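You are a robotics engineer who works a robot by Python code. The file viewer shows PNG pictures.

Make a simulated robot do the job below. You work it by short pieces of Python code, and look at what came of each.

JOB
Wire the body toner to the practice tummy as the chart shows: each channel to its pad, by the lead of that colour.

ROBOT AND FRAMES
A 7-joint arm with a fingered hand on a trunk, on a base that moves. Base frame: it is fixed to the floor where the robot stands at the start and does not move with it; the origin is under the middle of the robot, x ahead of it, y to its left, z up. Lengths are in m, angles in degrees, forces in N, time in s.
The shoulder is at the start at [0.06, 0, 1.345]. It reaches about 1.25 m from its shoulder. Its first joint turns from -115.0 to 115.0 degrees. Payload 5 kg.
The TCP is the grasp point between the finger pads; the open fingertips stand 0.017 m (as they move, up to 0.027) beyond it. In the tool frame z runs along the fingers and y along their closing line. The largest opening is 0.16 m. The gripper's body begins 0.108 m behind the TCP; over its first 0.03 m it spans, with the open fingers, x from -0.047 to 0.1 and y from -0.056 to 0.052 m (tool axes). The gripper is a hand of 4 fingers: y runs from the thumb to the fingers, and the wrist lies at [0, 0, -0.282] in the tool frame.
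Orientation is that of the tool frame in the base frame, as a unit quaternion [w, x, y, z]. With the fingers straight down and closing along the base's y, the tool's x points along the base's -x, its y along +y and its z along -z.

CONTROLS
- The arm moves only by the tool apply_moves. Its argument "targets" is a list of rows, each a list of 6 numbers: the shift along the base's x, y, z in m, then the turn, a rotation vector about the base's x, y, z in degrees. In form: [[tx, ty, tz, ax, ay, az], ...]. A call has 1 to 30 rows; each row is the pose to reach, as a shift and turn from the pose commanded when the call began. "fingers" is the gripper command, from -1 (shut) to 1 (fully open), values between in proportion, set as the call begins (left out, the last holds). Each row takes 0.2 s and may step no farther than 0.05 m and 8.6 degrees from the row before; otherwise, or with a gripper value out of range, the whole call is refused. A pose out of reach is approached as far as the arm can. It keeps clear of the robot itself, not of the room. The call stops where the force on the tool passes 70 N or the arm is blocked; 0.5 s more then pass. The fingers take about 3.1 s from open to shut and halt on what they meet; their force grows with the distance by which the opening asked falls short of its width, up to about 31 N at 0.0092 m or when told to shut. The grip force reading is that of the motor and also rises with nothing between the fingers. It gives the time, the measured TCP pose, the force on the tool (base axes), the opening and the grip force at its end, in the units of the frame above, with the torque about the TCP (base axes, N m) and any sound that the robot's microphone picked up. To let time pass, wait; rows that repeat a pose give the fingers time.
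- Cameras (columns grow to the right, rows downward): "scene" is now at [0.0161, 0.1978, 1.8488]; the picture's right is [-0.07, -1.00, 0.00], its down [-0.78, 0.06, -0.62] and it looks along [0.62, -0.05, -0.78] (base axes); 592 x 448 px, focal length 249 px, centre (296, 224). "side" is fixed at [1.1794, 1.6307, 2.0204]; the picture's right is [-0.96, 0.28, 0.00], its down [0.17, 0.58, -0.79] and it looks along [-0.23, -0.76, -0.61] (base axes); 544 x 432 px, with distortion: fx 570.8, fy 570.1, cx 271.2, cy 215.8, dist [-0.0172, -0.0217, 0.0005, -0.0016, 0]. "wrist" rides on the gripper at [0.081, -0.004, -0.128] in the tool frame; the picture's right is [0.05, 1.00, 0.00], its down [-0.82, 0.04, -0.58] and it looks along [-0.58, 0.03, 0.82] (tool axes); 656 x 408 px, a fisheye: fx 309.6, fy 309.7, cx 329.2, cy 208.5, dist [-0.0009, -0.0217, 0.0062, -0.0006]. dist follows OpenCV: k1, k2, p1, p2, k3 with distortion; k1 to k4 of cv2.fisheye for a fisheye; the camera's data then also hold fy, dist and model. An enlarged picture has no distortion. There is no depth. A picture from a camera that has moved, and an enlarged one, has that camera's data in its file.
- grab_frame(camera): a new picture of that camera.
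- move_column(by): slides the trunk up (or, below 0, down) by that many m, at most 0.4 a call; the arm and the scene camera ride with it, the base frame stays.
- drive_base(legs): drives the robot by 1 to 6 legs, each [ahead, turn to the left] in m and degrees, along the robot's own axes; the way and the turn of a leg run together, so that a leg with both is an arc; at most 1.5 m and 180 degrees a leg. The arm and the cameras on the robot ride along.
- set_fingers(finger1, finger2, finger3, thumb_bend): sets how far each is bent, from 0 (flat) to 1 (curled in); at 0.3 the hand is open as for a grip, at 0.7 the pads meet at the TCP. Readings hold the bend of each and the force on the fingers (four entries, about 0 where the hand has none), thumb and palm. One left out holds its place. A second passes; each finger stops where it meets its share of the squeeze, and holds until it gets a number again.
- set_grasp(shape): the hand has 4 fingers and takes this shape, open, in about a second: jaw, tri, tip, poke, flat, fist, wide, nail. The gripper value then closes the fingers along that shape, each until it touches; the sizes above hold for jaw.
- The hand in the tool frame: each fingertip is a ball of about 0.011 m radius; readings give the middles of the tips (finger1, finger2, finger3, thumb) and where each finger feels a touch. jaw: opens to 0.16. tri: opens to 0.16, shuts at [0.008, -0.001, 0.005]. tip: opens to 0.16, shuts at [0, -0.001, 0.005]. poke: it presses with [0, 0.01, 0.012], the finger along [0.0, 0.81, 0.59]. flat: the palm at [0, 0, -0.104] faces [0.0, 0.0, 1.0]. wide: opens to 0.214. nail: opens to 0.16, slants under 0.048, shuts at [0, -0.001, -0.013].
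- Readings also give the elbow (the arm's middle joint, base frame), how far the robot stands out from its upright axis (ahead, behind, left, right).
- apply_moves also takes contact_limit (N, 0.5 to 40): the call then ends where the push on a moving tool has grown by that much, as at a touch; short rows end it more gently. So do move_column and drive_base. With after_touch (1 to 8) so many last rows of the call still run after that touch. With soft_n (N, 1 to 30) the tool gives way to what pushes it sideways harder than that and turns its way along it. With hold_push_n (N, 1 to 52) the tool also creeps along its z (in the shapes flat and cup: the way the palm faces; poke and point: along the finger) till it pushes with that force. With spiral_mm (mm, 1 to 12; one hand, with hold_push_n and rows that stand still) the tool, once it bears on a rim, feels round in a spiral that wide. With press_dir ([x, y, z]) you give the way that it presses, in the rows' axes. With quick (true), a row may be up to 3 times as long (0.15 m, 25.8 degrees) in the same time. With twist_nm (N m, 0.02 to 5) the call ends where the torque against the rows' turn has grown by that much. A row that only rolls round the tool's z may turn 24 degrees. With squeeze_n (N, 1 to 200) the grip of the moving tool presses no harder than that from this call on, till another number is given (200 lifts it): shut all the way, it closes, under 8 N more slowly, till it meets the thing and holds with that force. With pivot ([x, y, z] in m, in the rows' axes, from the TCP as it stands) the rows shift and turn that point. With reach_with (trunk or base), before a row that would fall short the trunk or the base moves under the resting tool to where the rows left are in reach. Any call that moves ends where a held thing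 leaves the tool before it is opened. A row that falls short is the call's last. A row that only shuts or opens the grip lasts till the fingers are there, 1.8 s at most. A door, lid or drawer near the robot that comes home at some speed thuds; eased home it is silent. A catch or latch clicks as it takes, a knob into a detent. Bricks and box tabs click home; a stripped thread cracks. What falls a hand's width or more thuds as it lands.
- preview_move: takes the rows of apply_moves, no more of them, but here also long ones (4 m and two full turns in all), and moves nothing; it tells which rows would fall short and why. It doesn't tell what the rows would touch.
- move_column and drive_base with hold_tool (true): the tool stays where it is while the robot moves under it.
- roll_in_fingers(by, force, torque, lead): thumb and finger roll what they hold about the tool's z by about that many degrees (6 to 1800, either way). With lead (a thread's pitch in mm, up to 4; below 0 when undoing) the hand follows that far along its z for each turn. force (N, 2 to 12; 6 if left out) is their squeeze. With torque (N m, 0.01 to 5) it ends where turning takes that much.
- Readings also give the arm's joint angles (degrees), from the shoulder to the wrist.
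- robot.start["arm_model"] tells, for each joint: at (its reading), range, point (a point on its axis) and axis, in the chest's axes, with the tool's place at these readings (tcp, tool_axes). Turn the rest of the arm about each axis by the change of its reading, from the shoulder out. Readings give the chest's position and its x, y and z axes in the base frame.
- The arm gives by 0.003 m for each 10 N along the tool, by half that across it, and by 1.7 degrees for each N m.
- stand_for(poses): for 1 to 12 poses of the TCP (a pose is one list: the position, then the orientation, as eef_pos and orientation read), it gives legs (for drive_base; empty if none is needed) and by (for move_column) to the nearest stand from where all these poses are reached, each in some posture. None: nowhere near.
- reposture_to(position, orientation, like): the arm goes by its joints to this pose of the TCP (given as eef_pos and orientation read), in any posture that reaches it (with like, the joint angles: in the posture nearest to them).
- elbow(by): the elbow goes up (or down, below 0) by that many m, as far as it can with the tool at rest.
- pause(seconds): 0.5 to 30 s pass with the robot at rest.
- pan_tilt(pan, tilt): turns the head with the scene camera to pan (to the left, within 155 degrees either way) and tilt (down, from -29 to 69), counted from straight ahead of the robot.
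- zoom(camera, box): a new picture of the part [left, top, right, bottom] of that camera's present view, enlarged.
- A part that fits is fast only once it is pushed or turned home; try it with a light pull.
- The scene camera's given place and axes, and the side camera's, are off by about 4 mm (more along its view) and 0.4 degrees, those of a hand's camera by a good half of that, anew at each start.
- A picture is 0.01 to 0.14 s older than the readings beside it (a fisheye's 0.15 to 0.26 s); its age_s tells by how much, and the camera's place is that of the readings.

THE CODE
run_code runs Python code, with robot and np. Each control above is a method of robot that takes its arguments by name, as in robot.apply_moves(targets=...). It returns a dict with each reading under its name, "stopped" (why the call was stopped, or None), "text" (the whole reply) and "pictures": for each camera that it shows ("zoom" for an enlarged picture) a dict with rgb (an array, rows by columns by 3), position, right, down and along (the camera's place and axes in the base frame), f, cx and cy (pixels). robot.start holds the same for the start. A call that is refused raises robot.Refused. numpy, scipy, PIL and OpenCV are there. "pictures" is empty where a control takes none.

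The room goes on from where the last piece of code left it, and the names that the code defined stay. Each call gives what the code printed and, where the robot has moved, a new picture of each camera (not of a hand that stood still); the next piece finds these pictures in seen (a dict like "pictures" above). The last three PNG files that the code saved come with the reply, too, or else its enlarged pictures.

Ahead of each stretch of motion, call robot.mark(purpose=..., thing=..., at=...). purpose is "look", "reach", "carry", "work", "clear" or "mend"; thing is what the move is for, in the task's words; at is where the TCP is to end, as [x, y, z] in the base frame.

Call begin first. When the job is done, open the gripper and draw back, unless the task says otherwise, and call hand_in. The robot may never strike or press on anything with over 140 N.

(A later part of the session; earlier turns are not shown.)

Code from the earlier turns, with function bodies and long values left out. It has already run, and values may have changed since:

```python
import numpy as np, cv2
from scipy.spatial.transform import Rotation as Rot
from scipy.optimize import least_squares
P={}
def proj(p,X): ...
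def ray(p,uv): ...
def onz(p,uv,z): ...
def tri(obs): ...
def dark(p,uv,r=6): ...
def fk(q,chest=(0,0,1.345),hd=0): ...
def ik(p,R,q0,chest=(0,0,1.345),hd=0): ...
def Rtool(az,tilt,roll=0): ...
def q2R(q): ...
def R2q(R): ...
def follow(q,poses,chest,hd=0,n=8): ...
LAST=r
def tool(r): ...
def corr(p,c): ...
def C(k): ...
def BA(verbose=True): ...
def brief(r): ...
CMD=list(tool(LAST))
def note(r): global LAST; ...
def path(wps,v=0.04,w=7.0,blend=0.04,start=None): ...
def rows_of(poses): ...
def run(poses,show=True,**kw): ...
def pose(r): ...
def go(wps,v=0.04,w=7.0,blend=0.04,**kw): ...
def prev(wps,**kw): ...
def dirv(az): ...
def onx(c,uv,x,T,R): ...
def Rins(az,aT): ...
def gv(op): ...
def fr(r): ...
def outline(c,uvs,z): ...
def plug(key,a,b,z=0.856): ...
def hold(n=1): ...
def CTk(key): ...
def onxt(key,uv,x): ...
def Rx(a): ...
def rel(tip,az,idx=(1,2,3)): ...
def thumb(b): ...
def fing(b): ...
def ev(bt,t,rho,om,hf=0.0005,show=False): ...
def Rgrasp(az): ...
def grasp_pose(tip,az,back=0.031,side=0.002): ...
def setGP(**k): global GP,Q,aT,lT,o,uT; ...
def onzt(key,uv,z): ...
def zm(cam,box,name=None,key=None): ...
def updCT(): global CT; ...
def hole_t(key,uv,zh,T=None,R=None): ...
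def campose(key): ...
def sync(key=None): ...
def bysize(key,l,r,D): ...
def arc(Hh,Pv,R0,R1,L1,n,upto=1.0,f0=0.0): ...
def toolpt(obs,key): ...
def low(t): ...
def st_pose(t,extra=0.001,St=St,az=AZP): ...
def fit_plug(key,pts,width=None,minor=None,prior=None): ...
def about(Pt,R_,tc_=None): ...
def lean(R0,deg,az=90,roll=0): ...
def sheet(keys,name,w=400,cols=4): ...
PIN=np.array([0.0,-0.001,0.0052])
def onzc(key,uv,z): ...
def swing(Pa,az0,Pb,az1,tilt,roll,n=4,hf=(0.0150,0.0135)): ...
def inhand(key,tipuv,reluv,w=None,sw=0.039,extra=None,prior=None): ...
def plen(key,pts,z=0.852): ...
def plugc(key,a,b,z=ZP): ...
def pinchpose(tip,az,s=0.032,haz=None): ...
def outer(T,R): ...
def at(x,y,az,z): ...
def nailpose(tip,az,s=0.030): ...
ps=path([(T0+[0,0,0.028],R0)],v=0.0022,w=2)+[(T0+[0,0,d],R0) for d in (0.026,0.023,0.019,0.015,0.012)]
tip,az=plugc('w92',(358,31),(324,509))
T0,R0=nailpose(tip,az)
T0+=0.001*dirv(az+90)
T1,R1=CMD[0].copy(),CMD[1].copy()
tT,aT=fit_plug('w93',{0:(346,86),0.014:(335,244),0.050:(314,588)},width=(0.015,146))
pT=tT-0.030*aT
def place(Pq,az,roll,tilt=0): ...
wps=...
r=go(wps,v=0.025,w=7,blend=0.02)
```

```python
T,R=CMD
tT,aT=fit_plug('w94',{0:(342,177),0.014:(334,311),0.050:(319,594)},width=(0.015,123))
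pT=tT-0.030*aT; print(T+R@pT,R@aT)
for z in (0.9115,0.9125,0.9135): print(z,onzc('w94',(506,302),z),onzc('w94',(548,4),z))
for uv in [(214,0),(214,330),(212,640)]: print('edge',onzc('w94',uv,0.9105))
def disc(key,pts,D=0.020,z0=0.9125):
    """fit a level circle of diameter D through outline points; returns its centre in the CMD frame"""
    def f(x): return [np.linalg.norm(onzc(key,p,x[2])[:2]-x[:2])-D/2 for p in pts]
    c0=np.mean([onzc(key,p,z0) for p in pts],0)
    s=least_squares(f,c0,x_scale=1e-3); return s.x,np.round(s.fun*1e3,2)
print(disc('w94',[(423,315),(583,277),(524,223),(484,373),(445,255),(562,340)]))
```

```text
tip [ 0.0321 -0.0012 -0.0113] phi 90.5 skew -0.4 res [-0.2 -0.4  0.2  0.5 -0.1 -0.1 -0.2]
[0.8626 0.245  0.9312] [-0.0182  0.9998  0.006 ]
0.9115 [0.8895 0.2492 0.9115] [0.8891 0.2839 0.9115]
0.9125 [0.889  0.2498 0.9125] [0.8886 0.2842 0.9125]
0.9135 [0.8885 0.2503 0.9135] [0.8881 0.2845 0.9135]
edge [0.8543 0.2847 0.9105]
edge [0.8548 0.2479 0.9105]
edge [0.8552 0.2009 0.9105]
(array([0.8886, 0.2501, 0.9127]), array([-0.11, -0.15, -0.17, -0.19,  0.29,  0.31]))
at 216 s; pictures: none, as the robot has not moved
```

```python
Ts,Rs=place((0.8632,0.247,0.9187),95,-15)
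r=run([(Ts+[0,0,d],Rs) for d in (0.008,0.004,0.002,0.0005,-0.0005)],contact_limit=1.5); fr(r)
T1,R1=CMD[0].copy(),CMD[1].copy(); print(T1-Ts)
robot.mark(purpose='clear',thing='white lead, second plug',at=[float(x) for x in T1+[0,0,0.03]])
r=run([(T1+[0,0,0.0005],R1),(T1+[0,0,0.001],R1)],fingers=gv(0.021),squeeze_n=200); fr(r)
zm('wrist',[260,110,400,250],'a.png','w95')
```

```text
t 217.6 stop: stopped in row 4: the force on the tool changed by as much as was asked; the commanded pose now lies on the row's line, as far along as the tool got | pos [0.8652, 0.2451, 0.9119] F [-0.1, -0.6, 0.6]  Tq [0.02, 0.0, 0.03]
   bend [0.16, 0.74, 0.22, 0.59] ff [0.0, 3.6, 0.0, 0.1, 5.1, 0.0] q [-29.0, 53.8, -7.6, 106.8, 9.7, 5.5, 10.7]
   > touch: [-, [-0.0001, 0.0047, -0.0089], -, [-0.002, -0.0076, -0.0073]]
   > joints allow a turn about the tool's z of: [220.0, -260.0]
   > stopped in row 4: the force on the tool changed by as much as was asked; the commanded pose now lies on the row's line, as far along as the tool got
217.6 nail op 0.0069 bend [0.16, 0.74, 0.22, 0.59] tips [[0.03, 0.1045, -0.0003], [-0.0003, 0.0124, -0.0114], [-0.03, 0.1001, 0.0019], [0.0003, -0.0163, -0.0144]] ff [0.0, 3.6, 0.0, 0.1, 5.1, 0.0]
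[-0.0019 -0.0001  0.0036]
t 219.5 stop: None | pos [0.8666, 0.2444, 0.9124] F [-0.1, -0.1, -0.4]  Tq [0.0, 0.01, 0.0]
   bend [0.02, 0.7, 0.02, 0.55] ff [0.0, 0.1, 0.0, 0.0, 0.0, 0.0] q [-28.8, 53.8, -7.6, 106.8, 9.7, 5.6, 10.6]
   > joints allow a turn about the tool's z of: [220.0, -260.0]
219.5 nail op 0.0207 bend [0.02, 0.7, 0.02, 0.55] tips [[0.0303, 0.1232, -0.0142], [0.0003, 0.021, -0.0122], [-0.0292, 0.1244, -0.0146], [-0.0007, -0.0236, -0.0137]] ff [0.0, 0.1, 0.0, 0.0, 0.0, 0.0]
at 220 s; pictures: scene, wrist, side, a.png
```

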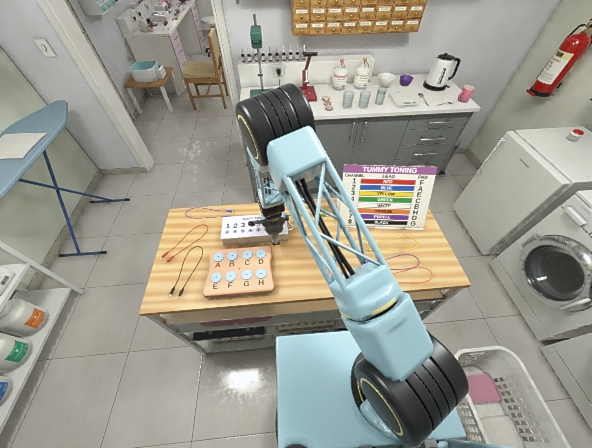

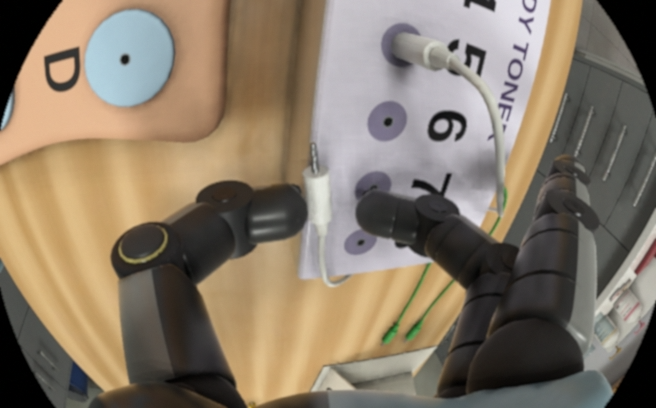

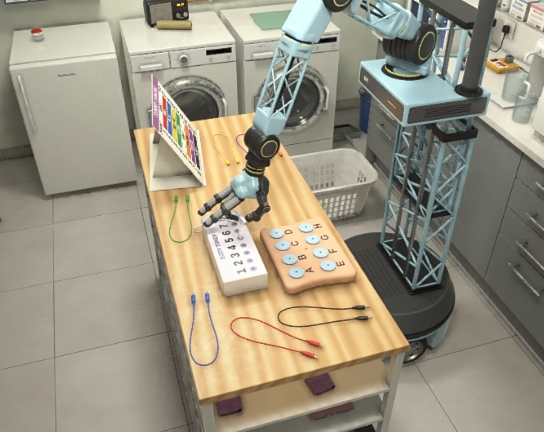

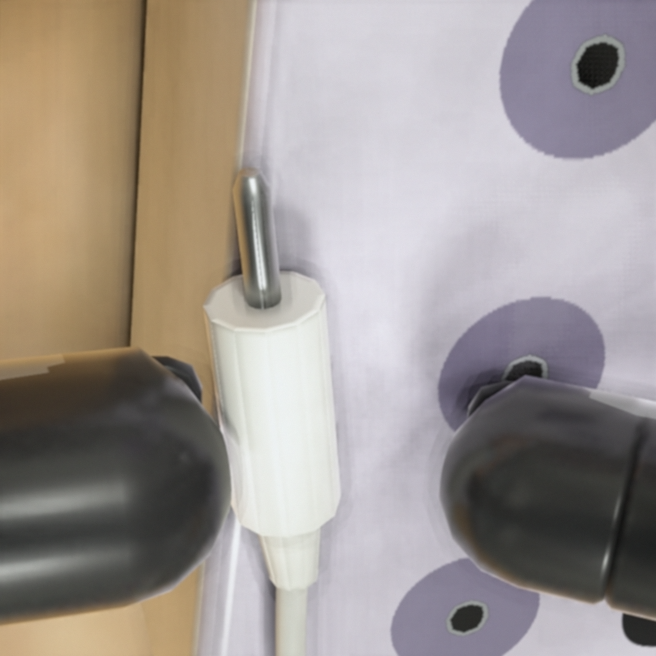

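```python
T,R=CMD
tT2,aT2=fit_plug('w95',{0:(249,173),0.014:(265,302),0.050:(293,580)},width=(0.015,123))
for s in (0,0.014,0.027,0.04,0.05): print(s,T+R@(tT2-s*aT2))
print(R@aT2)
for uv in [(252,0),(239,160),(198,640)]: print('edge',onzc('w95',uv,0.9105))
print(disc('w95',[(391,628),(420,579),(470,560),(539,605)]))
print([T+R@np.array(p) for p in LAST['fingertips']])
zm('scene',[255,205,315,265],'b.png','sc95')
zm('wrist',[290,230,400,340],'c.png','w96')
```

```text
tip [ 0.0321 -0.0095 -0.0111] phi 92.4 skew -6.7 res [ 0.5 -1.2 -0.7  1.6  0.2 -0.4 -0.4]
0 [0.8506 0.2761 0.9211]
0.014 [0.8534 0.2624 0.921 ]
0.027 [0.8561 0.2497 0.9209]
0.04 [0.8587 0.237  0.9207]
0.05 [0.8607 0.2272 0.9207]
[-0.2033  0.9791  0.0091]
edge [0.8519 0.2883 0.9105]
edge [0.8522 0.2728 0.9105]
edge [0.8531 0.2098 0.9105]
(array([0.8864, 0.2137, 0.9148]), array([-0.14,  0.3 , -0.23,  0.05]))
[array([0.9777, 0.2847, 0.9586]), array([0.8822, 0.2468, 0.9301]), array([0.9835, 0.2255, 0.9593]), array([0.839 , 0.2423, 0.92  ])]
at 220 s; pictures: b.png, c.png
```

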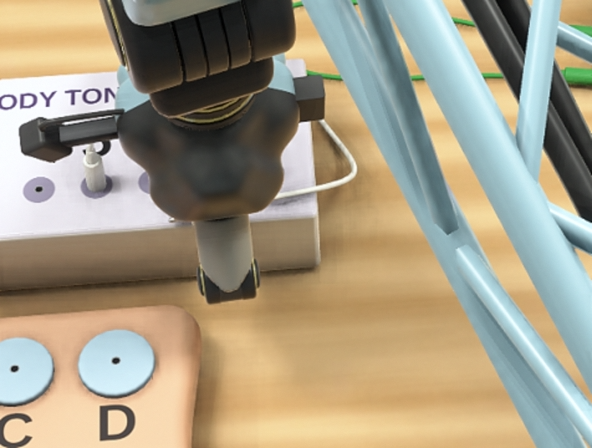

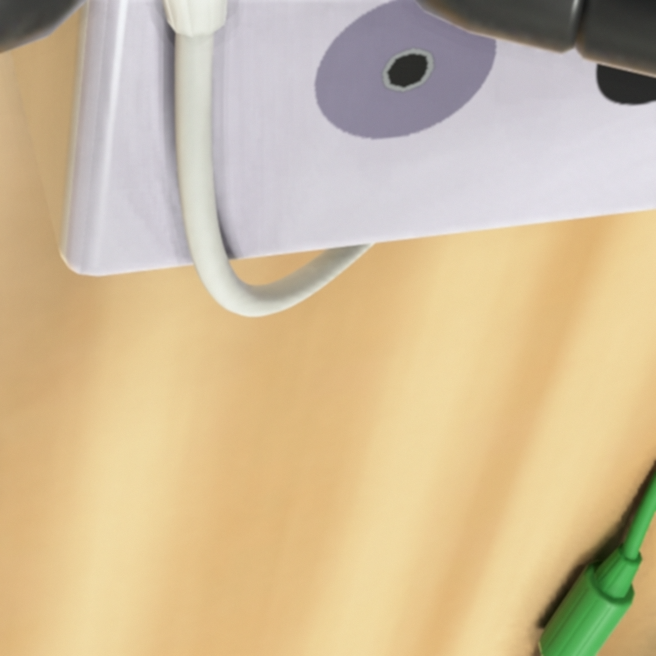

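```python
th=np.array([0,-0.0236,-0.0137])
def thumb_at(Pq,az,roll):
    R=Rtool(az,0,roll); return np.array(Pq)-R@th,R
wps=[thumb_at((0.8405,0.2423,0.9280),98,-6),thumb_at((0.852,0.2423,0.9288),100,-2),thumb_at((0.880,0.2423,0.9290),103,0)]
robot.mark(purpose='mend',thing='white lead, second plug',at=[float(x) for x in wps[-1][0]])
r=go(wps,v=0.007,w=3,blend=0.002); fr(r)
zm('wrist',[260,110,400,250],'a.png','w97')
r=go([thumb_at((0.868,0.2405,0.9295),103,0)],v=0.006,w=3)
zm('wrist',[260,110,400,250],'b.png','w98')
```

```text
t 222.1 stop: None | pos [0.9042, 0.2475, 0.9151] F [0.2, 0.7, -0.4]  Tq [-0.01, 0.0, -0.03]
   bend [0.02, 0.7, 0.02, 0.55] ff [0.0, 0.0, 0.0, 0.1, 0.1, 0.0] q [-22.5, 58.7, -3.4, 89.3, 5.3, 32.2, 3.1]
   > joints allow a turn about the tool's z of: [210.0, -220.0]
222.1 nail op 0.0208 bend [0.02, 0.7, 0.02, 0.55] tips [[0.0302, 0.1246, -0.0151], [0.0003, 0.021, -0.0122], [-0.0292, 0.1244, -0.0146], [-0.0007, -0.0236, -0.0137]] ff [0.0, 0.0, 0.0, 0.1, 0.1, 0.0]
t 223.4 stop: None | pos [0.8928, 0.246, 0.9155] F [-0.1, -0.7, 0.0]  Tq [0.0, 0.03, 0.0]
   bend [0.02, 0.7, 0.02, 0.55] ff [0.1, 0.0, 0.0, 0.1, 0.0, 0.0] q [-22.8, 57.8, -3.3, 91.6, 5.3, 30.7, 3.2]
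   > joints allow a turn about the tool's z of: [210.0, -220.0]
at 223 s; pictures: scene, wrist, side, a.png, b.png
```

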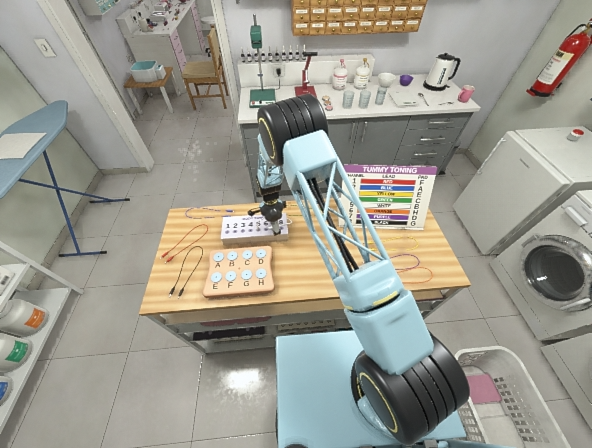

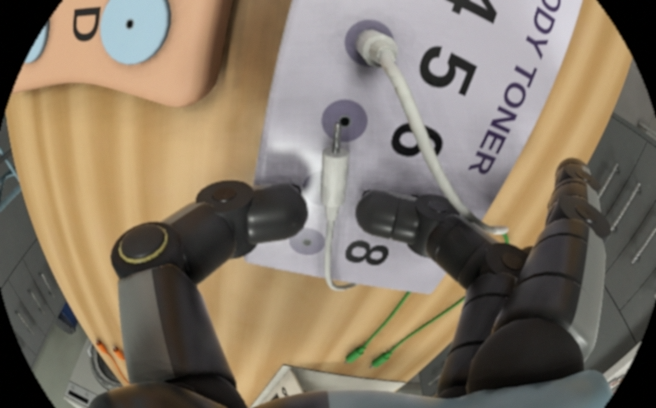

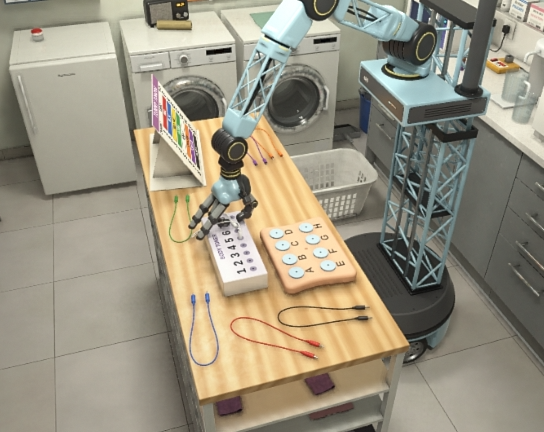

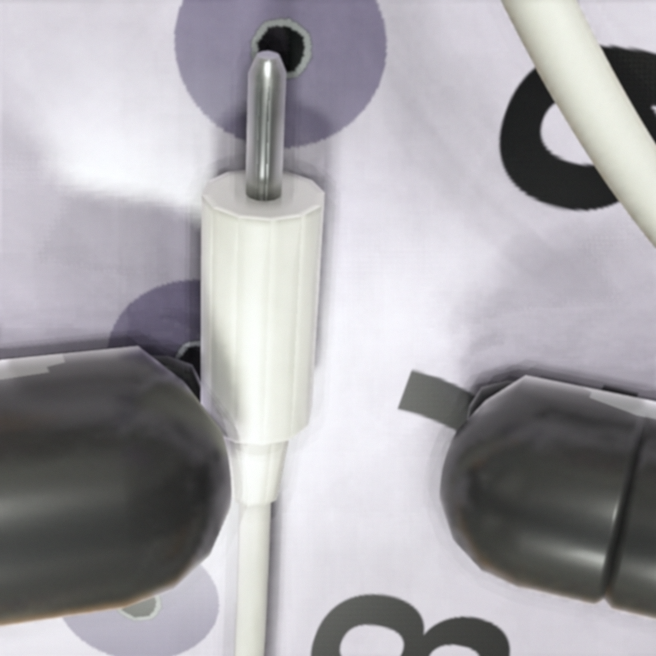

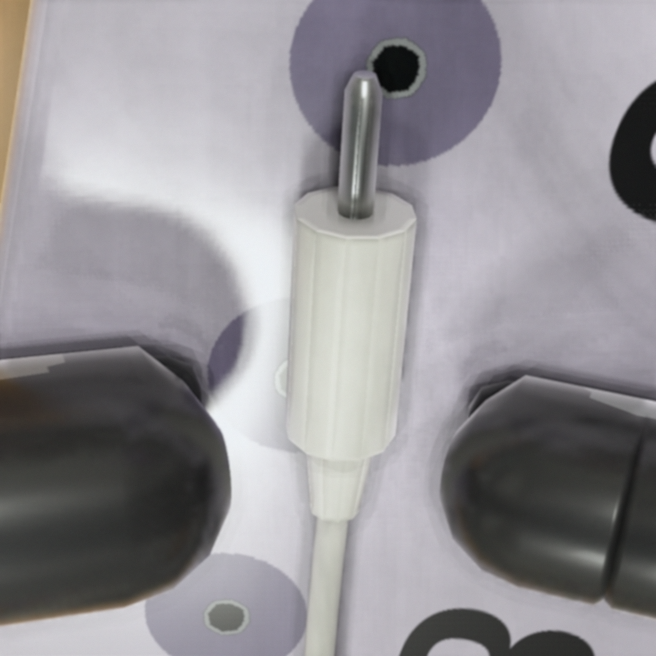

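```python
d,res=disc('w98',[(290,62),(500,62),(395,164),(320,135),(470,138)]); print(d,res)
zsurf=d[2]
tip,az=plugc('w98',(364,74),(334,513),zsurf+0.006)
for uv in [(30,0),(0,170)]: print('edge',onzc('w98',uv,zsurf-0.002))
T,R=CMD[0].copy(),CMD[1].copy()
T0,R0=pinchpose(tip,az,s=0.031,haz=96)
robot.mark(purpose='reach',thing='white lead, second plug',at=[float(x) for x in T0])
r=go([(T0+[0,0,0.014],R0)],v=0.012,w=4)
r=note(robot.set_grasp(shape='tip')); fr(r)
r=run(path([(T0+[0,0,0.011],R0)],v=0.0004,w=2)+[(T0+[0,0,d],R0) for d in (0.009,0.007,0.005,0.004)],fingers=gv(0.017)); fr(r)
zm('wrist',[260,110,400,250],'a.png','w99')
```

```text
[0.886  0.2841 0.9154] [ 0.08 -0.17 -0.17 -0.05  0.3 ]
tip [0.8825 0.2846 0.9214] az 103.1 len 0.0502
edge [0.8514 0.2801 0.9134]
edge [0.8511 0.2624 0.9134]
t 224.9 stop: None | pos [0.8908, 0.2549, 0.9498] F [0.0, 0.4, 0.7]  Tq [0.0, 0.02, 0.04]
   bend [0.02, 0.7, 0.02, 0.55] ff [0.0, 0.0, 0.0, 0.1, 0.0, 0.0] q [-24.6, 55.0, -5.1, 92.3, 7.5, 32.8, 8.9]
   > joints allow a turn about the tool's z of: [200.0, -230.0]
225.8 tip op 0.159 bend [0.02, 0.31, 0.02, 0.32] tips [[0.0302, 0.1246, -0.0151], [0.0002, 0.0864, 0.0074], [-0.0292, 0.1244, -0.0146], [-0.0003, -0.0897, 0.0045]] ff [0.1, 0.0, 0.0, 0.0, 0.0, 0.0]
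t 232.0 stop: None | pos [0.8931, 0.2548, 0.9405] F [0.5, 0.8, -0.1]  Tq [0.03, 0.06, 0.02]
   bend [0.01, 0.66, 0.02, 0.65] ff [0.1, 0.1, 0.0, 0.0, 0.1, 0.0] q [-24.4, 56.0, -5.0, 91.8, 7.5, 32.3, 8.8]
   > joints allow a turn about the tool's z of: [200.0, -230.0]
232.0 tip op 0.0169 bend [0.01, 0.66, 0.02, 0.65] tips [[0.0302, 0.1246, -0.0151], [0.0006, 0.0178, 0.0068], [-0.0292, 0.1244, -0.0146], [-0.0004, -0.0216, 0.0041]] ff [0.1, 0.1, 0.0, 0.0, 0.1, 0.0]
at 232 s; pictures: scene, wrist, side, a.png
```

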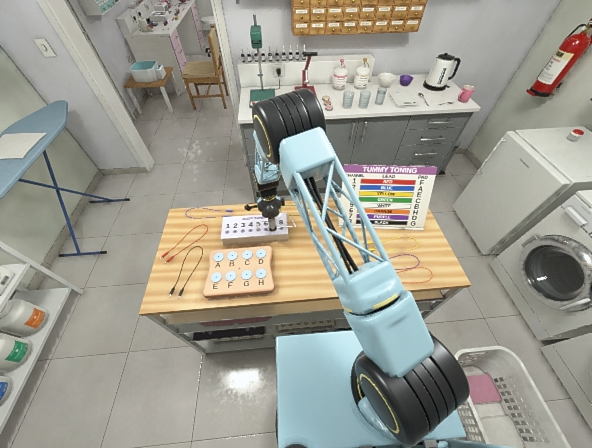

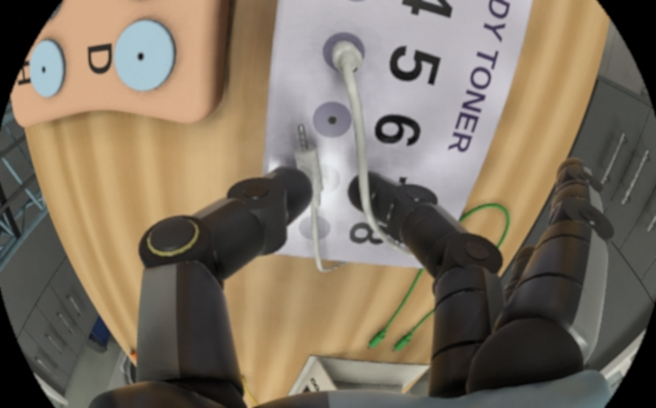

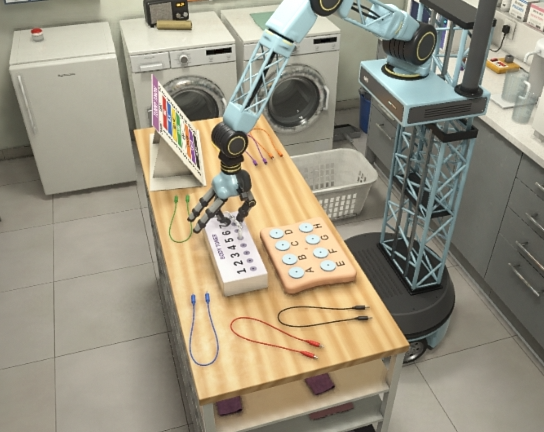

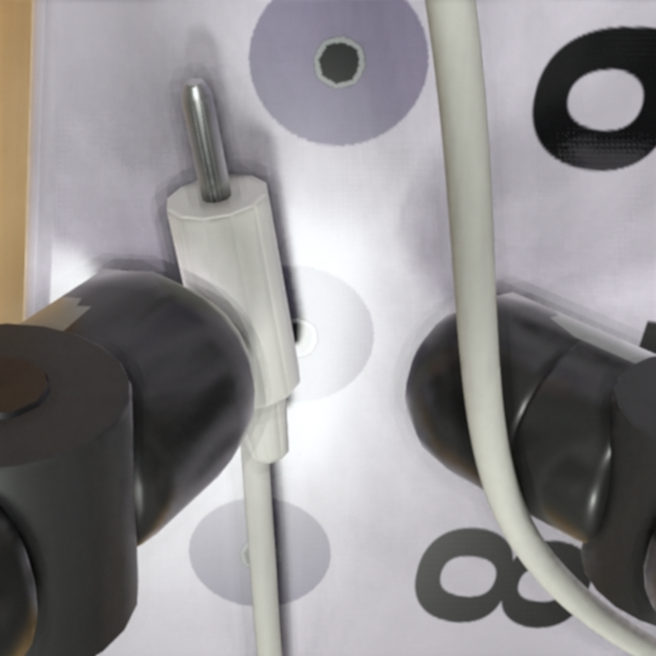

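```python
T,R=CMD[0].copy(),CMD[1].copy()
robot.mark(purpose='mend',thing='white cable off the finger',at=[float(x) for x in T+[0,0,0.075]])
r=go([(T+[0.002,0,0.02],R),(T+[0.0,0,0.075],R)],v=0.010,w=4,fingers=gv(0.11)); fr(r)
zm('wrist',[260,60,480,280],'a.png','w100')
zm('side',[195,175,295,275],'b.png','sd100')
```

```text
t 234.5 stop: None | pos [0.8933, 0.2545, 1.0128] F [0.4, 0.3, 0.1]  Tq [0.02, -0.02, -0.01]
   bend [0.01, 0.43, 0.02, 0.44] ff [0.0, 0.0, 0.0, 0.1, 0.0, 0.0] q [-24.8, 49.3, -5.6, 93.5, 6.8, 37.2, 9.3]
   > joints allow a turn about the tool's z of: [200.0, -230.0]
234.5 tip op 0.1082 bend [0.01, 0.43, 0.02, 0.44] tips [[0.0302, 0.1246, -0.0151], [-0.0002, 0.0651, 0.0063], [-0.0292, 0.1244, -0.0146], [0.0, -0.067, 0.0044]] ff [0.0, 0.0, 0.0, 0.1, 0.0, 0.0]
at 235 s; pictures: scene, wrist, side, a.png, b.png
```

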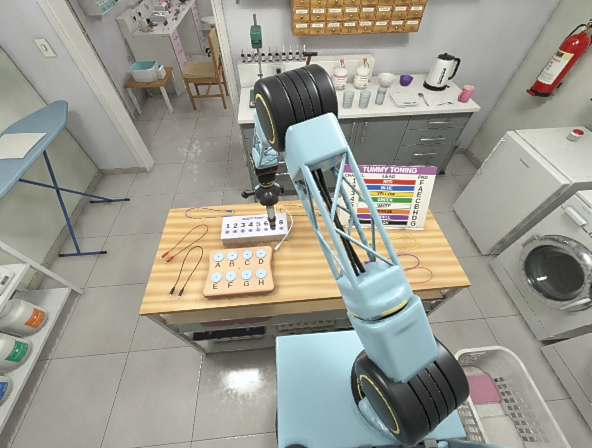

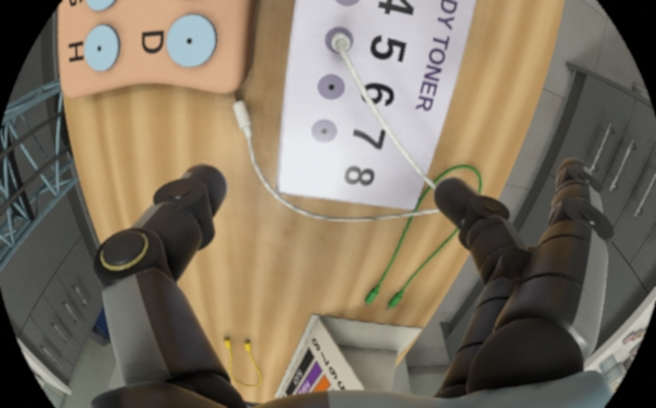

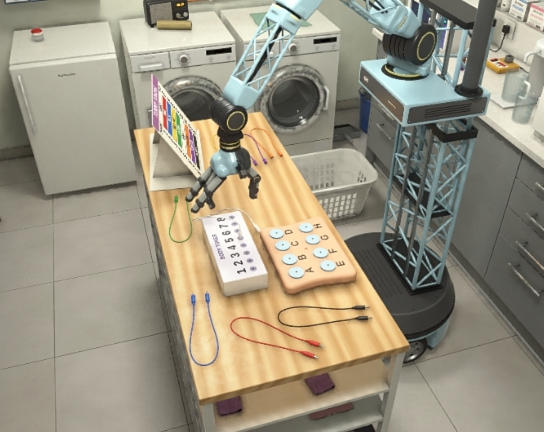

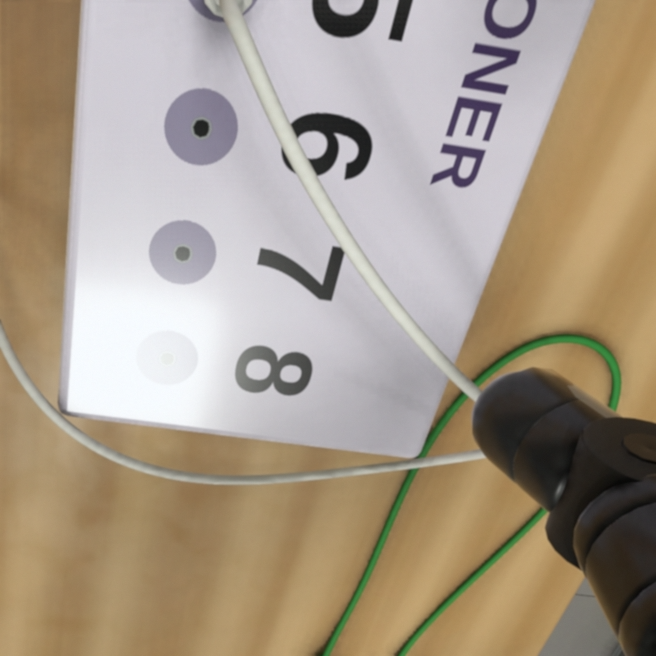

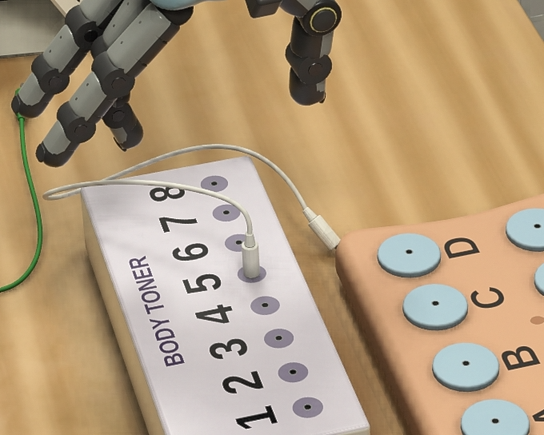

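```python
zm('wrist',[205,85,295,175],'a.png','w101')
zm('side',[235,205,275,245],'b.png','sd101')
zm('scene',[250,205,310,265],'c.png','sc101')
```

```text
at 235 s; pictures: a.png, b.png, c.png
```

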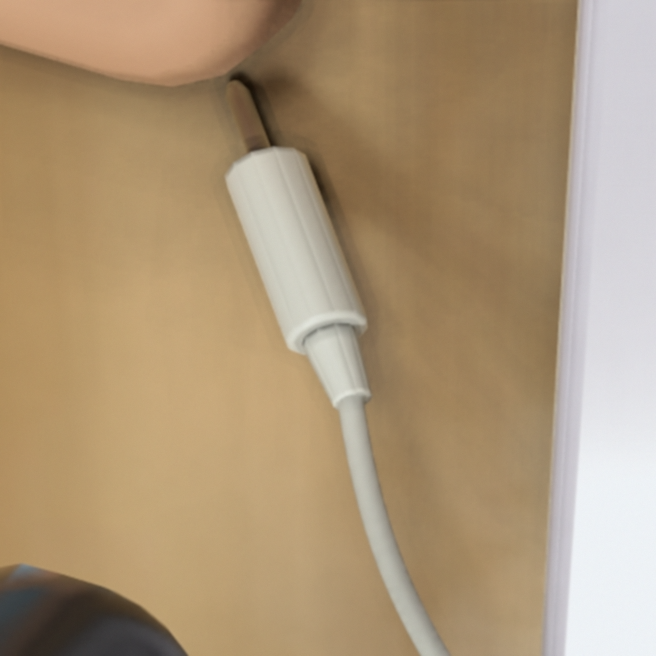

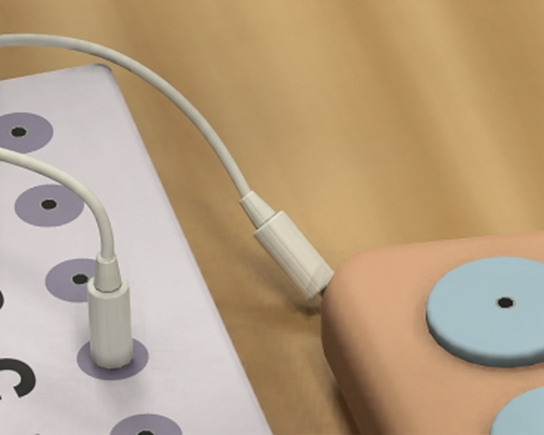

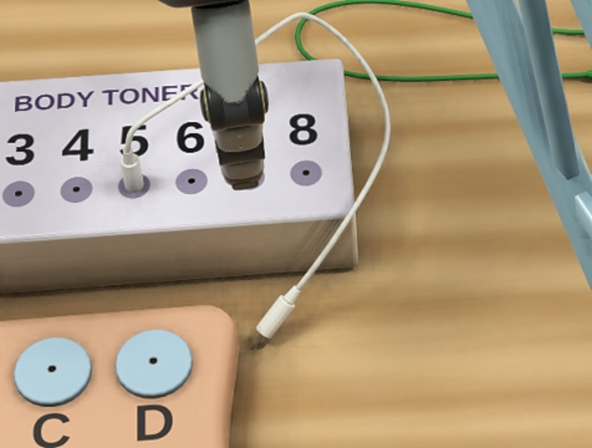

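```python
def T3(obs):
    X,e=tri([(C(k),uv) for k,uv in obs]); print(X,np.round(e,4)); return X
A=T3([('w101',(234,79)),('sc101',(256,346))])
B=T3([('w101',(352,398)),('sc101',(295,290)),('sd101',(249,196))])
S=T3([('w101',(264,168)),('sc101',(266,333)),('sd101',(316,282))])
a=(A-B)/np.linalg.norm(A-B); print(np.linalg.norm(A-B),a,np.degrees(np.arctan2(a[1],a[0])),np.degrees(np.arcsin(-a[2])))
print(A-0.031*a)
tT2,aT2=fit_plug('w101',{0:(234,79),0.050:(352,398)},width=(0.039,np.hypot(367-287,322-343)))
T,R=CMD; print(T+R@tT2,R@aT2); print(campose('w101')[0]-CMD[0])
T3([('sc101',(386,120)),('sd100',(205,148))]); T3([('sc101',(305,15)),('sd100',(44,195))])
```

```text
[0.8013 0.253  0.8513] [0.0028 0.0028]
[0.8229 0.2233 0.8818] [0.0008 0.0006 0.0007]
[0.8069 0.2444 0.8605] [0.0022 0.0013 0.0019]
0.047678115042206266 [-0.4529  0.6215 -0.6393] 126.08308487596942 39.73616407142763
[0.8154 0.2337 0.8712]
tip [ 0.0167 -0.0856  0.1374] phi 103.7 skew -9.0 res [ 0.  0. -0. -0. -0.]
[0.8041 0.2622 0.8763] [-0.2563  0.938   0.2332]
[ 0.002   0.0004 -0.0008]
[0.8976 0.1689 0.929 ] [0.016 0.016]
[1.0125 0.2069 0.9254] [0.0007 0.0007]
at 235 s; pictures: none, as the robot has not moved
```

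```python
r=robot.grab_frame(camera='wrist'); P['wf']=r['pictures']['wrist']
print('f1 DIP',onxt('wf',(590,216),0.042),'f1 PIP',onxt('wf',(535,325),0.042),'f2 DIP',onxt('wf',(490,207),0.012),'f2 PIP',onxt('wf',(512,254),0.012),'th IP',onxt('wf',(175,193),0.014),'th MCP',onxt('wf',(124,251),0.018))
def chain(pts,rs,n=3):
    out=[]
    for i in range(len(pts)-1):
        for u in np.linspace(0,1,n+1)[:-1]: out.append(np.r_[np.array(pts[i])*(1-u)+np.array(pts[i+1])*u,rs[i]*(1-u)+rs[i+1]*u])
    out.append(np.r_[pts[-1],rs[-1]]); return out
def handmodel(op=0.02,creep=0.0,nail=False):
    g=op/2+0.0117; y0=-0.001; M={}
    k=np.clip((g-0.02)/0.07,0,1)
    if not nail:
        ft=np.array([0,y0+g,0.006]); fd=ft+[0,0.016-0.018*k,-0.022-0.005*k]; fp=np.array([0,0.054+0.022*k,-0.053-0.005*k])
        tt=np.array([0,y0-g,0.004]); ti=tt+[0,-0.011+0.014*k,-0.025-0.002*k]; tm=np.array([0,-0.055-0.018*k,-0.060-0.003*k])
        ex=[np.r_[ft+[0,0.001,0.006],0.0075]]; et=[np.r_[tt+[0,-0.002,0.0078],0.0075]]
    else:
        ft=np.array([0,y0+g,-0.012]); fd=ft+[0,0.027,-0.006]; fp=np.array([0,g+0.05,-0.05])
        tt=np.array([0,y0-g,-0.0135]); ti=tt+[0,-0.027,-0.005]; tm=np.array([0,-g-0.052,-0.053]); ex=[];et=[]
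    M['f2']=chain([ft,fd,fp,(0,0.045,-0.105)],[0.011,0.014,0.015,0.015])+ex
    M['th']=chain([tt,ti,tm,(0,-0.04,-0.12)],[0.0115,0.0175,0.021,0.018])+et
    for n,x in (('f1',0.03),('f3',-0.03)):
        A_=np.array([(x,0.125,-0.015),(x,0.112,-0.039),(x,0.087,-0.069),(x,0.045,-0.107)]); B_=np.array([(x,0.094,0.005),(x,0.092,-0.022),(x,0.077,-0.058),(x,0.045,-0.107)])
        M[n]=chain(list(A_*(1-creep)+B_*creep),[0.012,0.014,0.015,0.015])
    M['palm']=[np.array([x,y,z,0.018]) for x in (-0.03,0,0.03) for y in (-0.038,0,0.034) for z in (-0.122,-0.155)]+[np.array([-0.055,0,-0.175,0.022])]
    M['wrist']=[np.array([0,0,-0.2,0.042]),np.array([0,0,-0.24,0.05]),np.array([0,0,-0.282,0.062])]
    M['cam']=chain([(0.086,-0.004,-0.124),(0.04,0,-0.17)],[0.02,0.01])
    return {k:np.array(v) for k,v in M.items()}
PAD={'A':(0.7668,0.4954),'B':(0.7677,0.4354),'C':(0.7686,0.3694),'D':(0.7694,0.3094),'E':(0.6687,0.494),'F':(0.6696,0.434),'G':(0.6705,0.3681),'H':(0.6713,0.3081)}
SOCK={1:(0.8867,0.4646),2:(0.8871,0.4286),3:(0.8875,0.3925),4:(0.8878,0.3565),5:(0.8882,0.3205),6:(0.8886,0.2845),7:(0.889,0.2485),8:(0.8894,0.2125)}
DONE=[5]
def dbox(X,lo,hi):
    q=np.maximum(np.array(lo)-X,X-np.array(hi)); return np.linalg.norm(np.maximum(q,0),axis=1)+np.minimum(q.max(1),0)
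def dcyl(X,c,r,z0,z1):
    q=np.stack([np.linalg.norm(X[:,:2]-c,axis=1)-r,np.maximum(z0-X[:,2],X[:,2]-z1)],1); return np.linalg.norm(np.maximum(q,0),axis=1)+np.minimum(q.max(1),0)
def obst(X,skip=()):
    D={'table':dbox(X,(0.559,-0.57,0.82),(1.12,0.80,0.85)),'apron':dbox(X,(0.58,-0.55,0.3),(1.10,0.78,0.83)),'toner':dbox(X,(0.854,0.186,0.85),(0.983,0.495,0.9136)),
       'tummy':dbox(X,(0.605,0.257,0.85),(0.818,0.543,0.8915)),'chart':dbox(X,(0.92,-0.48,0.85),(1.12,-0.075,1.11))}
    D['pads']=np.min([dcyl(X,c,0.021,0.89,0.8965) for c in PAD.values()],0)
    for k in DONE:
        c,z=(PAD[k],0.8965) if k in PAD else (SOCK[k],0.9136)
        D['plug%s'%k]=dcyl(X,c,0.006,z,z+0.045)
    return {k:v for k,v in D.items() if k not in skip}
def clear(T,R,op=0.02,creep=0,nail=False,skip=(),n=4):
    out=[]
    for part,S in handmodel(op,creep,nail).items():
        X=T+S[:,:3]@R.T
        for k,d in obst(X,skip).items(): out.append((round(float((d-S[:,3]).min()*1e3),1),part,k))
    return sorted(out)[:n]
def Rgrip(a,psi,phi,skew=0):
    """tool orientation for a plug with world axis a; psi: roll about the plug, 0 = closing line level, camera above; <0 = thumb lower"""
    a=np.array(a,float); a/=np.linalg.norm(a); y=np.cross(a,[0,0,1.]); y/=np.linalg.norm(y)
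    y=Rot.from_rotvec(a*np.radians(psi)).as_matrix()@y; n=np.cross(y,a)
    ph,sk=np.radians([phi,skew]); at_=np.array([np.sin(ph)*np.cos(sk),np.sin(sk),np.cos(ph)*np.cos(sk)])
    yt=np.array([0,1.,0])-at_*at_[1]; yt/=np.linalg.norm(yt)
    return np.stack([a,y,n],1)@np.stack([at_,yt,np.cross(yt,at_)],1).T
print(np.round(Rgrip(dirv(90),-20,33)-Rtool(90,57,-20),3))
Pp=A-0.032*a
for phi in (35,42):
  for sk in (0,-10):
    for psi in (-25,-30,-35,-40,-45,-50):
        R=Rgrip(a,psi,phi,sk); T=Pp-R@PIN
        print(phi,sk,psi,clear(T,R,0.02),clear(T,R,0.008,1,n=1))
```

```text
f1 DIP [ 0.042   0.082  -0.0684] f1 PIP [ 0.042   0.034  -0.1041] f2 DIP [ 0.012   0.0729 -0.0213] f2 PIP [ 0.012   0.069  -0.0532] th IP [ 0.014  -0.0688 -0.0241] th MCP [ 0.018  -0.0703 -0.066 ]
[[0. 0. 0.]
 [0. 0. 0.]
 [0. 0. 0.]]
35 0 -25 [(-0.3, 'f3', 'toner'), (0.1, 'f2', 'toner'), (0.5, 'th', 'table'), (1.6, 'f2', 'tummy')] [(-28.9, 'f3', 'toner')]
35 0 -30 [(-0.8, 'th', 'table'), (0.3, 'f2', 'tummy'), (3.6, 'f3', 'plug5'), (4.1, 'f2', 'toner')] [(-22.5, 'f3', 'toner')]
35 0 -35 [(-3.4, 'f3', 'plug5'), (-2.0, 'th', 'table'), (-0.9, 'f2', 'tummy'), (8.1, 'f2', 'toner')] [(-16.2, 'f3', 'toner')]
35 0 -40 [(-8.0, 'f3', 'plug5'), (-3.1, 'th', 'table'), (-2.4, 'f2', 'tummy'), (12.1, 'f2', 'toner')] [(-10.2, 'f3', 'toner')]
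35 0 -45 [(-5.9, 'f3', 'plug5'), (-4.1, 'th', 'table'), (-3.7, 'f2', 'tummy'), (15.2, 'f2', 'toner')] [(-4.3, 'f3', 'toner')]
35 0 -50 [(-5.0, 'th', 'table'), (-4.3, 'f2', 'tummy'), (1.4, 'f3', 'plug5'), (15.0, 'th', 'apron')] [(-1.5, 'th', 'table')]
35 -10 -25 [(-1.7, 'f1', 'plug5'), (-1.7, 'th', 'table'), (0.9, 'f2', 'toner'), (4.4, 'f2', 'tummy')] [(-20.0, 'f3', 'toner')]
35 -10 -30 [(-2.9, 'th', 'table'), (3.1, 'f2', 'tummy'), (4.5, 'f2', 'toner'), (7.6, 'f1', 'plug5')] [(-13.8, 'f3', 'toner')]
35 -10 -35 [(-4.0, 'th', 'table'), (2.0, 'f2', 'tummy'), (7.9, 'f2', 'toner'), (16.0, 'th', 'apron')] [(-7.8, 'f3', 'toner')]
35 -10 -40 [(-5.0, 'th', 'table'), (0.9, 'f2', 'tummy'), (10.7, 'f2', 'toner'), (12.3, 'f3', 'plug5')] [(-2.0, 'f3', 'toner')]
35 -10 -45 [(-6.0, 'th', 'table'), (-0.1, 'f2', 'tummy'), (11.3, 'f3', 'plug5'), (13.4, 'f2', 'toner')] [(-2.1, 'th', 'table')]
35 -10 -50 [(-6.8, 'th', 'table'), (-0.8, 'f2', 'tummy'), (13.2, 'th', 'apron'), (14.6, 'f3', 'plug5')] [(-2.7, 'th', 'table')]
42 0 -25 [(0.4, 'th', 'table'), (1.7, 'f2', 'tummy'), (3.4, 'f3', 'toner'), (3.5, 'f2', 'toner')] [(-25.5, 'f3', 'toner')]
42 0 -30 [(-0.9, 'th', 'table'), (-0.0, 'f2', 'tummy'), (1.9, 'f3', 'plug5'), (7.6, 'f2', 'toner')] [(-19.1, 'f3', 'toner')]
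42 0 -35 [(-4.5, 'f3', 'plug5'), (-2.1, 'th', 'table'), (-1.7, 'f2', 'tummy'), (11.4, 'f2', 'toner')] [(-12.9, 'f3', 'toner')]
42 0 -40 [(-7.2, 'f3', 'plug5'), (-3.2, 'f2', 'tummy'), (-3.2, 'th', 'table'), (14.5, 'f2', 'toner')] [(-7.0, 'f3', 'toner')]
42 0 -45 [(-4.3, 'f2', 'tummy'), (-4.1, 'th', 'table'), (-3.2, 'f3', 'plug5'), (15.9, 'th', 'apron')] [(-1.3, 'f3', 'toner')]
42 0 -50 [(-5.0, 'th', 'table'), (-4.8, 'f2', 'tummy'), (5.4, 'f3', 'plug5'), (15.0, 'th', 'apron')] [(-1.5, 'th', 'table')]
42 -10 -25 [(-1.8, 'th', 'table'), (-0.0, 'f1', 'plug5'), (4.0, 'f2', 'toner'), (4.5, 'f2', 'tummy')] [(-16.7, 'f3', 'toner')]
42 -10 -30 [(-3.0, 'th', 'table'), (3.2, 'f2', 'tummy'), (7.2, 'f2', 'toner'), (9.2, 'f1', 'plug5')] [(-10.7, 'f3', 'toner')]
42 -10 -35 [(-4.1, 'th', 'table'), (1.9, 'f2', 'tummy'), (10.1, 'f2', 'toner'), (15.8, 'f3', 'plug5')] [(-4.8, 'f3', 'toner')]
42 -10 -40 [(-5.1, 'th', 'table'), (0.8, 'f2', 'tummy'), (12.7, 'f3', 'plug5'), (12.9, 'f2', 'toner')] [(-1.6, 'th', 'table')]
42 -10 -45 [(-6.1, 'th', 'table'), (0.0, 'f2', 'tummy'), (13.5, 'f3', 'plug5'), (13.9, 'th', 'apron')] [(-2.2, 'th', 'table')]
42 -10 -50 [(-6.9, 'th', 'table'), (-0.7, 'f2', 'tummy'), (13.1, 'th', 'apron'), (18.1, 'f3', 'plug5')] [(-2.7, 'th', 'table')]
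at 235 s; pictures: none, as the robot has not moved
```

```python
def near_ray(key,uv,key2,poly):
    """3D point on the ray of uv (key) whose picture in key2 lies on the polyline"""
    o,d=ray(C(key),uv); ts=np.linspace(0.05,2.0,8000); X=o+ts[:,None]*d; X=X[(X[:,2]>0.85)&(X[:,2]<1.05)]
    U=proj(C(key2),X); pl=np.concatenate([np.linspace(poly[i],poly[i+1],20) for i in range(len(poly)-1)])
    e=np.linalg.norm(U[:,None]-pl[None],axis=2).min(1); return X[e.argmin()],e.min()
sdp=[(250,235),(245,212),(225,197),(190,187),(150,182),(100,182),(60,188),(44,195)]
cab=[]
for uv in [(250,50),(290,145),(345,245),(400,320),(470,395)]:
    X,e=near_ray('w100',uv,'sd100',sdp); cab.append(X); print(X,round(e,1))
sdp2=[(44,195),(70,191),(120,168),(170,152),(215,147),(255,153),(285,178),(305,208)]
for uv in [(470,456),(350,474),(220,480),(110,455),(40,400)]:
    X,e=near_ray('w100',uv,'sd100',sdp2); print(X,round(e,1))
cab=np.array([[0.888,0.3205,0.96]]+cab); CAB=np.concatenate([np.linspace(cab[i],cab[i+1],8) for i in range(len(cab)-1)])
def cabclear(T,R,op,creep):
    S=np.concatenate(list(handmodel(op,creep).values())); X=T+S[:,:3]@R.T
    return (np.linalg.norm(X[:,None]-CAB[None],axis=2)-S[:,3:4]).min()*1e3-2
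res=[]
for phi in (35,40,45):
  for sk in (-5,-10,-15):
    for psi in range(-15,-56,-5):
        R=Rgrip(a,psi,phi,sk); n=np.cross(R[:,1],a); T=A-0.034*a+0.0015*n-R@PIN
        c1=clear(T,R,0.018,n=1)[0]; c2=clear(T,R,0.008,0.4,n=1)[0]; cc=cabclear(T,R,0.018,0)
        res.append((min(c1[0],c2[0]+2),phi,sk,psi,c1,c2,round(cc,1)))
for x in sorted(res)[::-1][:14]: print(x)
```

```text
[0.8935 0.3135 0.9678] 0.1
[0.9052 0.2976 0.9696] 0.8
[0.9233 0.2771 0.9654] 1.0
[0.9434 0.2588 0.9607] 1.0
[0.974  0.2349 0.9498] 0.1
[1.0011 0.1917 0.9139] 0.1
[0.9632 0.1735 0.9084] 0.2
[0.9156 0.1668 0.9131] 0.4
[0.8751 0.1724 0.9142] 0.5
[0.8496 0.1909 0.9134] 0.7
(1.9, 45, -5, -25, (1.9, 'th', 'table'), (1.0, 'f3', 'toner'), np.float64(5.8))
(0.8, 35, -5, -30, (0.8, 'th', 'table'), (3.0, 'f3', 'toner'), np.float64(5.4))
(0.7, 45, -5, -30, (0.7, 'th', 'table'), (2.6, 'f2', 'tummy'), np.float64(4.7))
(0.7, 40, -5, -30, (0.7, 'th', 'table'), (2.9, 'th', 'table'), np.float64(4.8))
(0.6, 45, -10, -25, (0.6, 'f1', 'plug5'), (3.0, 'th', 'table'), np.float64(5.5))
(0.5, 40, -5, -25, (2.0, 'th', 'table'), (-1.5, 'f3', 'toner'), np.float64(5.9))
(-0.1, 35, -10, -30, (-0.1, 'th', 'table'), (2.3, 'th', 'table'), np.float64(4.9))
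(-0.2, 40, -10, -30, (-0.2, 'th', 'table'), (2.2, 'th', 'table'), np.float64(3.9))
(-0.3, 45, -10, -30, (-0.3, 'th', 'table'), (2.2, 'th', 'table'), np.float64(3.6))
(-0.3, 35, -5, -35, (-0.3, 'th', 'table'), (2.1, 'th', 'table'), np.float64(4.5))
(-0.4, 40, -5, -35, (-0.4, 'th', 'table'), (2.0, 'th', 'table'), np.float64(3.5))
(-0.5, 45, -5, -35, (-0.5, 'th', 'table'), (2.0, 'f2', 'tummy'), np.float64(3.2))
(-0.6, 40, -10, -25, (-0.6, 'f1', 'plug5'), (3.1, 'th', 'table'), np.float64(5.3))
(-1.0, 35, -15, -30, (-1.0, 'th', 'table'), (1.7, 'th', 'table'), np.float64(4.0))
at 235 s; pictures: none, as the robot has not moved
```

```python
Rq=Rgrip(a,-30,38,-5); n=np.cross(Rq[:,1],a); Tq=A-0.034*a+0.0015*n-Rq@PIN
print(Rq,n,Tq)
for nm,d in (('up',np.array([0,0,1.])),('-z',-Rq[:,2]),('n',n)):
    print(nm,[ (clear(Tq+h*d,Rq,0.018,skip=('table',),n=1)[0],round(cabclear(Tq+h*d,Rq,0.018,0))) for h in (0.01,0.02,0.035,0.06)])
```

```text
[[-0.8257  0.5492  0.1291]
 [ 0.5429  0.7113  0.4465]
 [ 0.1534  0.4387 -0.8854]] [-0.7274  0.1523  0.6634] [0.8155 0.2305 0.8791]
up [((2.4, 'f2', 'tummy'), -2), ((6.2, 'f2', 'tummy'), -8), ((16.0, 'f2', 'toner'), -6), ((27.6, 'f2', 'toner'), 19)]
-z [((5.3, 'f2', 'tummy'), 1), ((10.2, 'f2', 'tummy'), -3), ((18.7, 'f2', 'toner'), 0), ((30.0, 'f2', 'toner'), 23)]
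n [((-2.5, 'f2', 'tummy'), 4), ((-4.1, 'f2', 'tummy'), 2), ((1.9, 'f2', 'tummy'), 3), ((18.4, 'f2', 'tummy'), 21)]
at 235 s; pictures: none, as the robot has not moved
```

```python
d=-Rq[:,2]+0.35*n; d/=np.linalg.norm(d)
robot.mark(purpose='reach',thing='white lead, second plug',at=[float(x) for x in Tq])
r=go([(Tq+0.14*d,Rq),(Tq+0.07*d,Rq),(Tq+0.025*d,Rq)],v=0.016,w=5,blend=0.03,fingers=gv(0.018)); fr(r)
zm('wrist',[270,110,390,230],'a.png','w102')
zm('side',[205,180,305,280],'b.png','sd102')
zm('scene',[255,215,315,275],'c.png','sc102')
```

```text
t 239.3 stop: None | pos [0.8105, 0.2236, 0.9017] F [-0.4, 0.4, 0.4]  Tq [0.03, 0.0, -0.02]
   bend [0.02, 0.66, 0.02, 0.66] ff [0.0, 0.0, 0.0, 0.1, 0.0, 0.0] q [16.0, 61.1, 31.2, 114.1, -10.4, 1.3, -45.9]
   > joints allow a turn about the tool's z of: [360.0, -190.0]
239.3 tip op 0.0181 bend [0.02, 0.66, 0.02, 0.66] tips [[0.03, 0.1241, -0.0144], [0.0002, 0.0182, 0.0053], [-0.0303, 0.1248, -0.016], [-0.0004, -0.0221, 0.0033]] ff [0.0, 0.0, 0.0, 0.1, 0.0, 0.0]
at 240 s; pictures: scene, wrist, side, a.png, b.png, c.png
```

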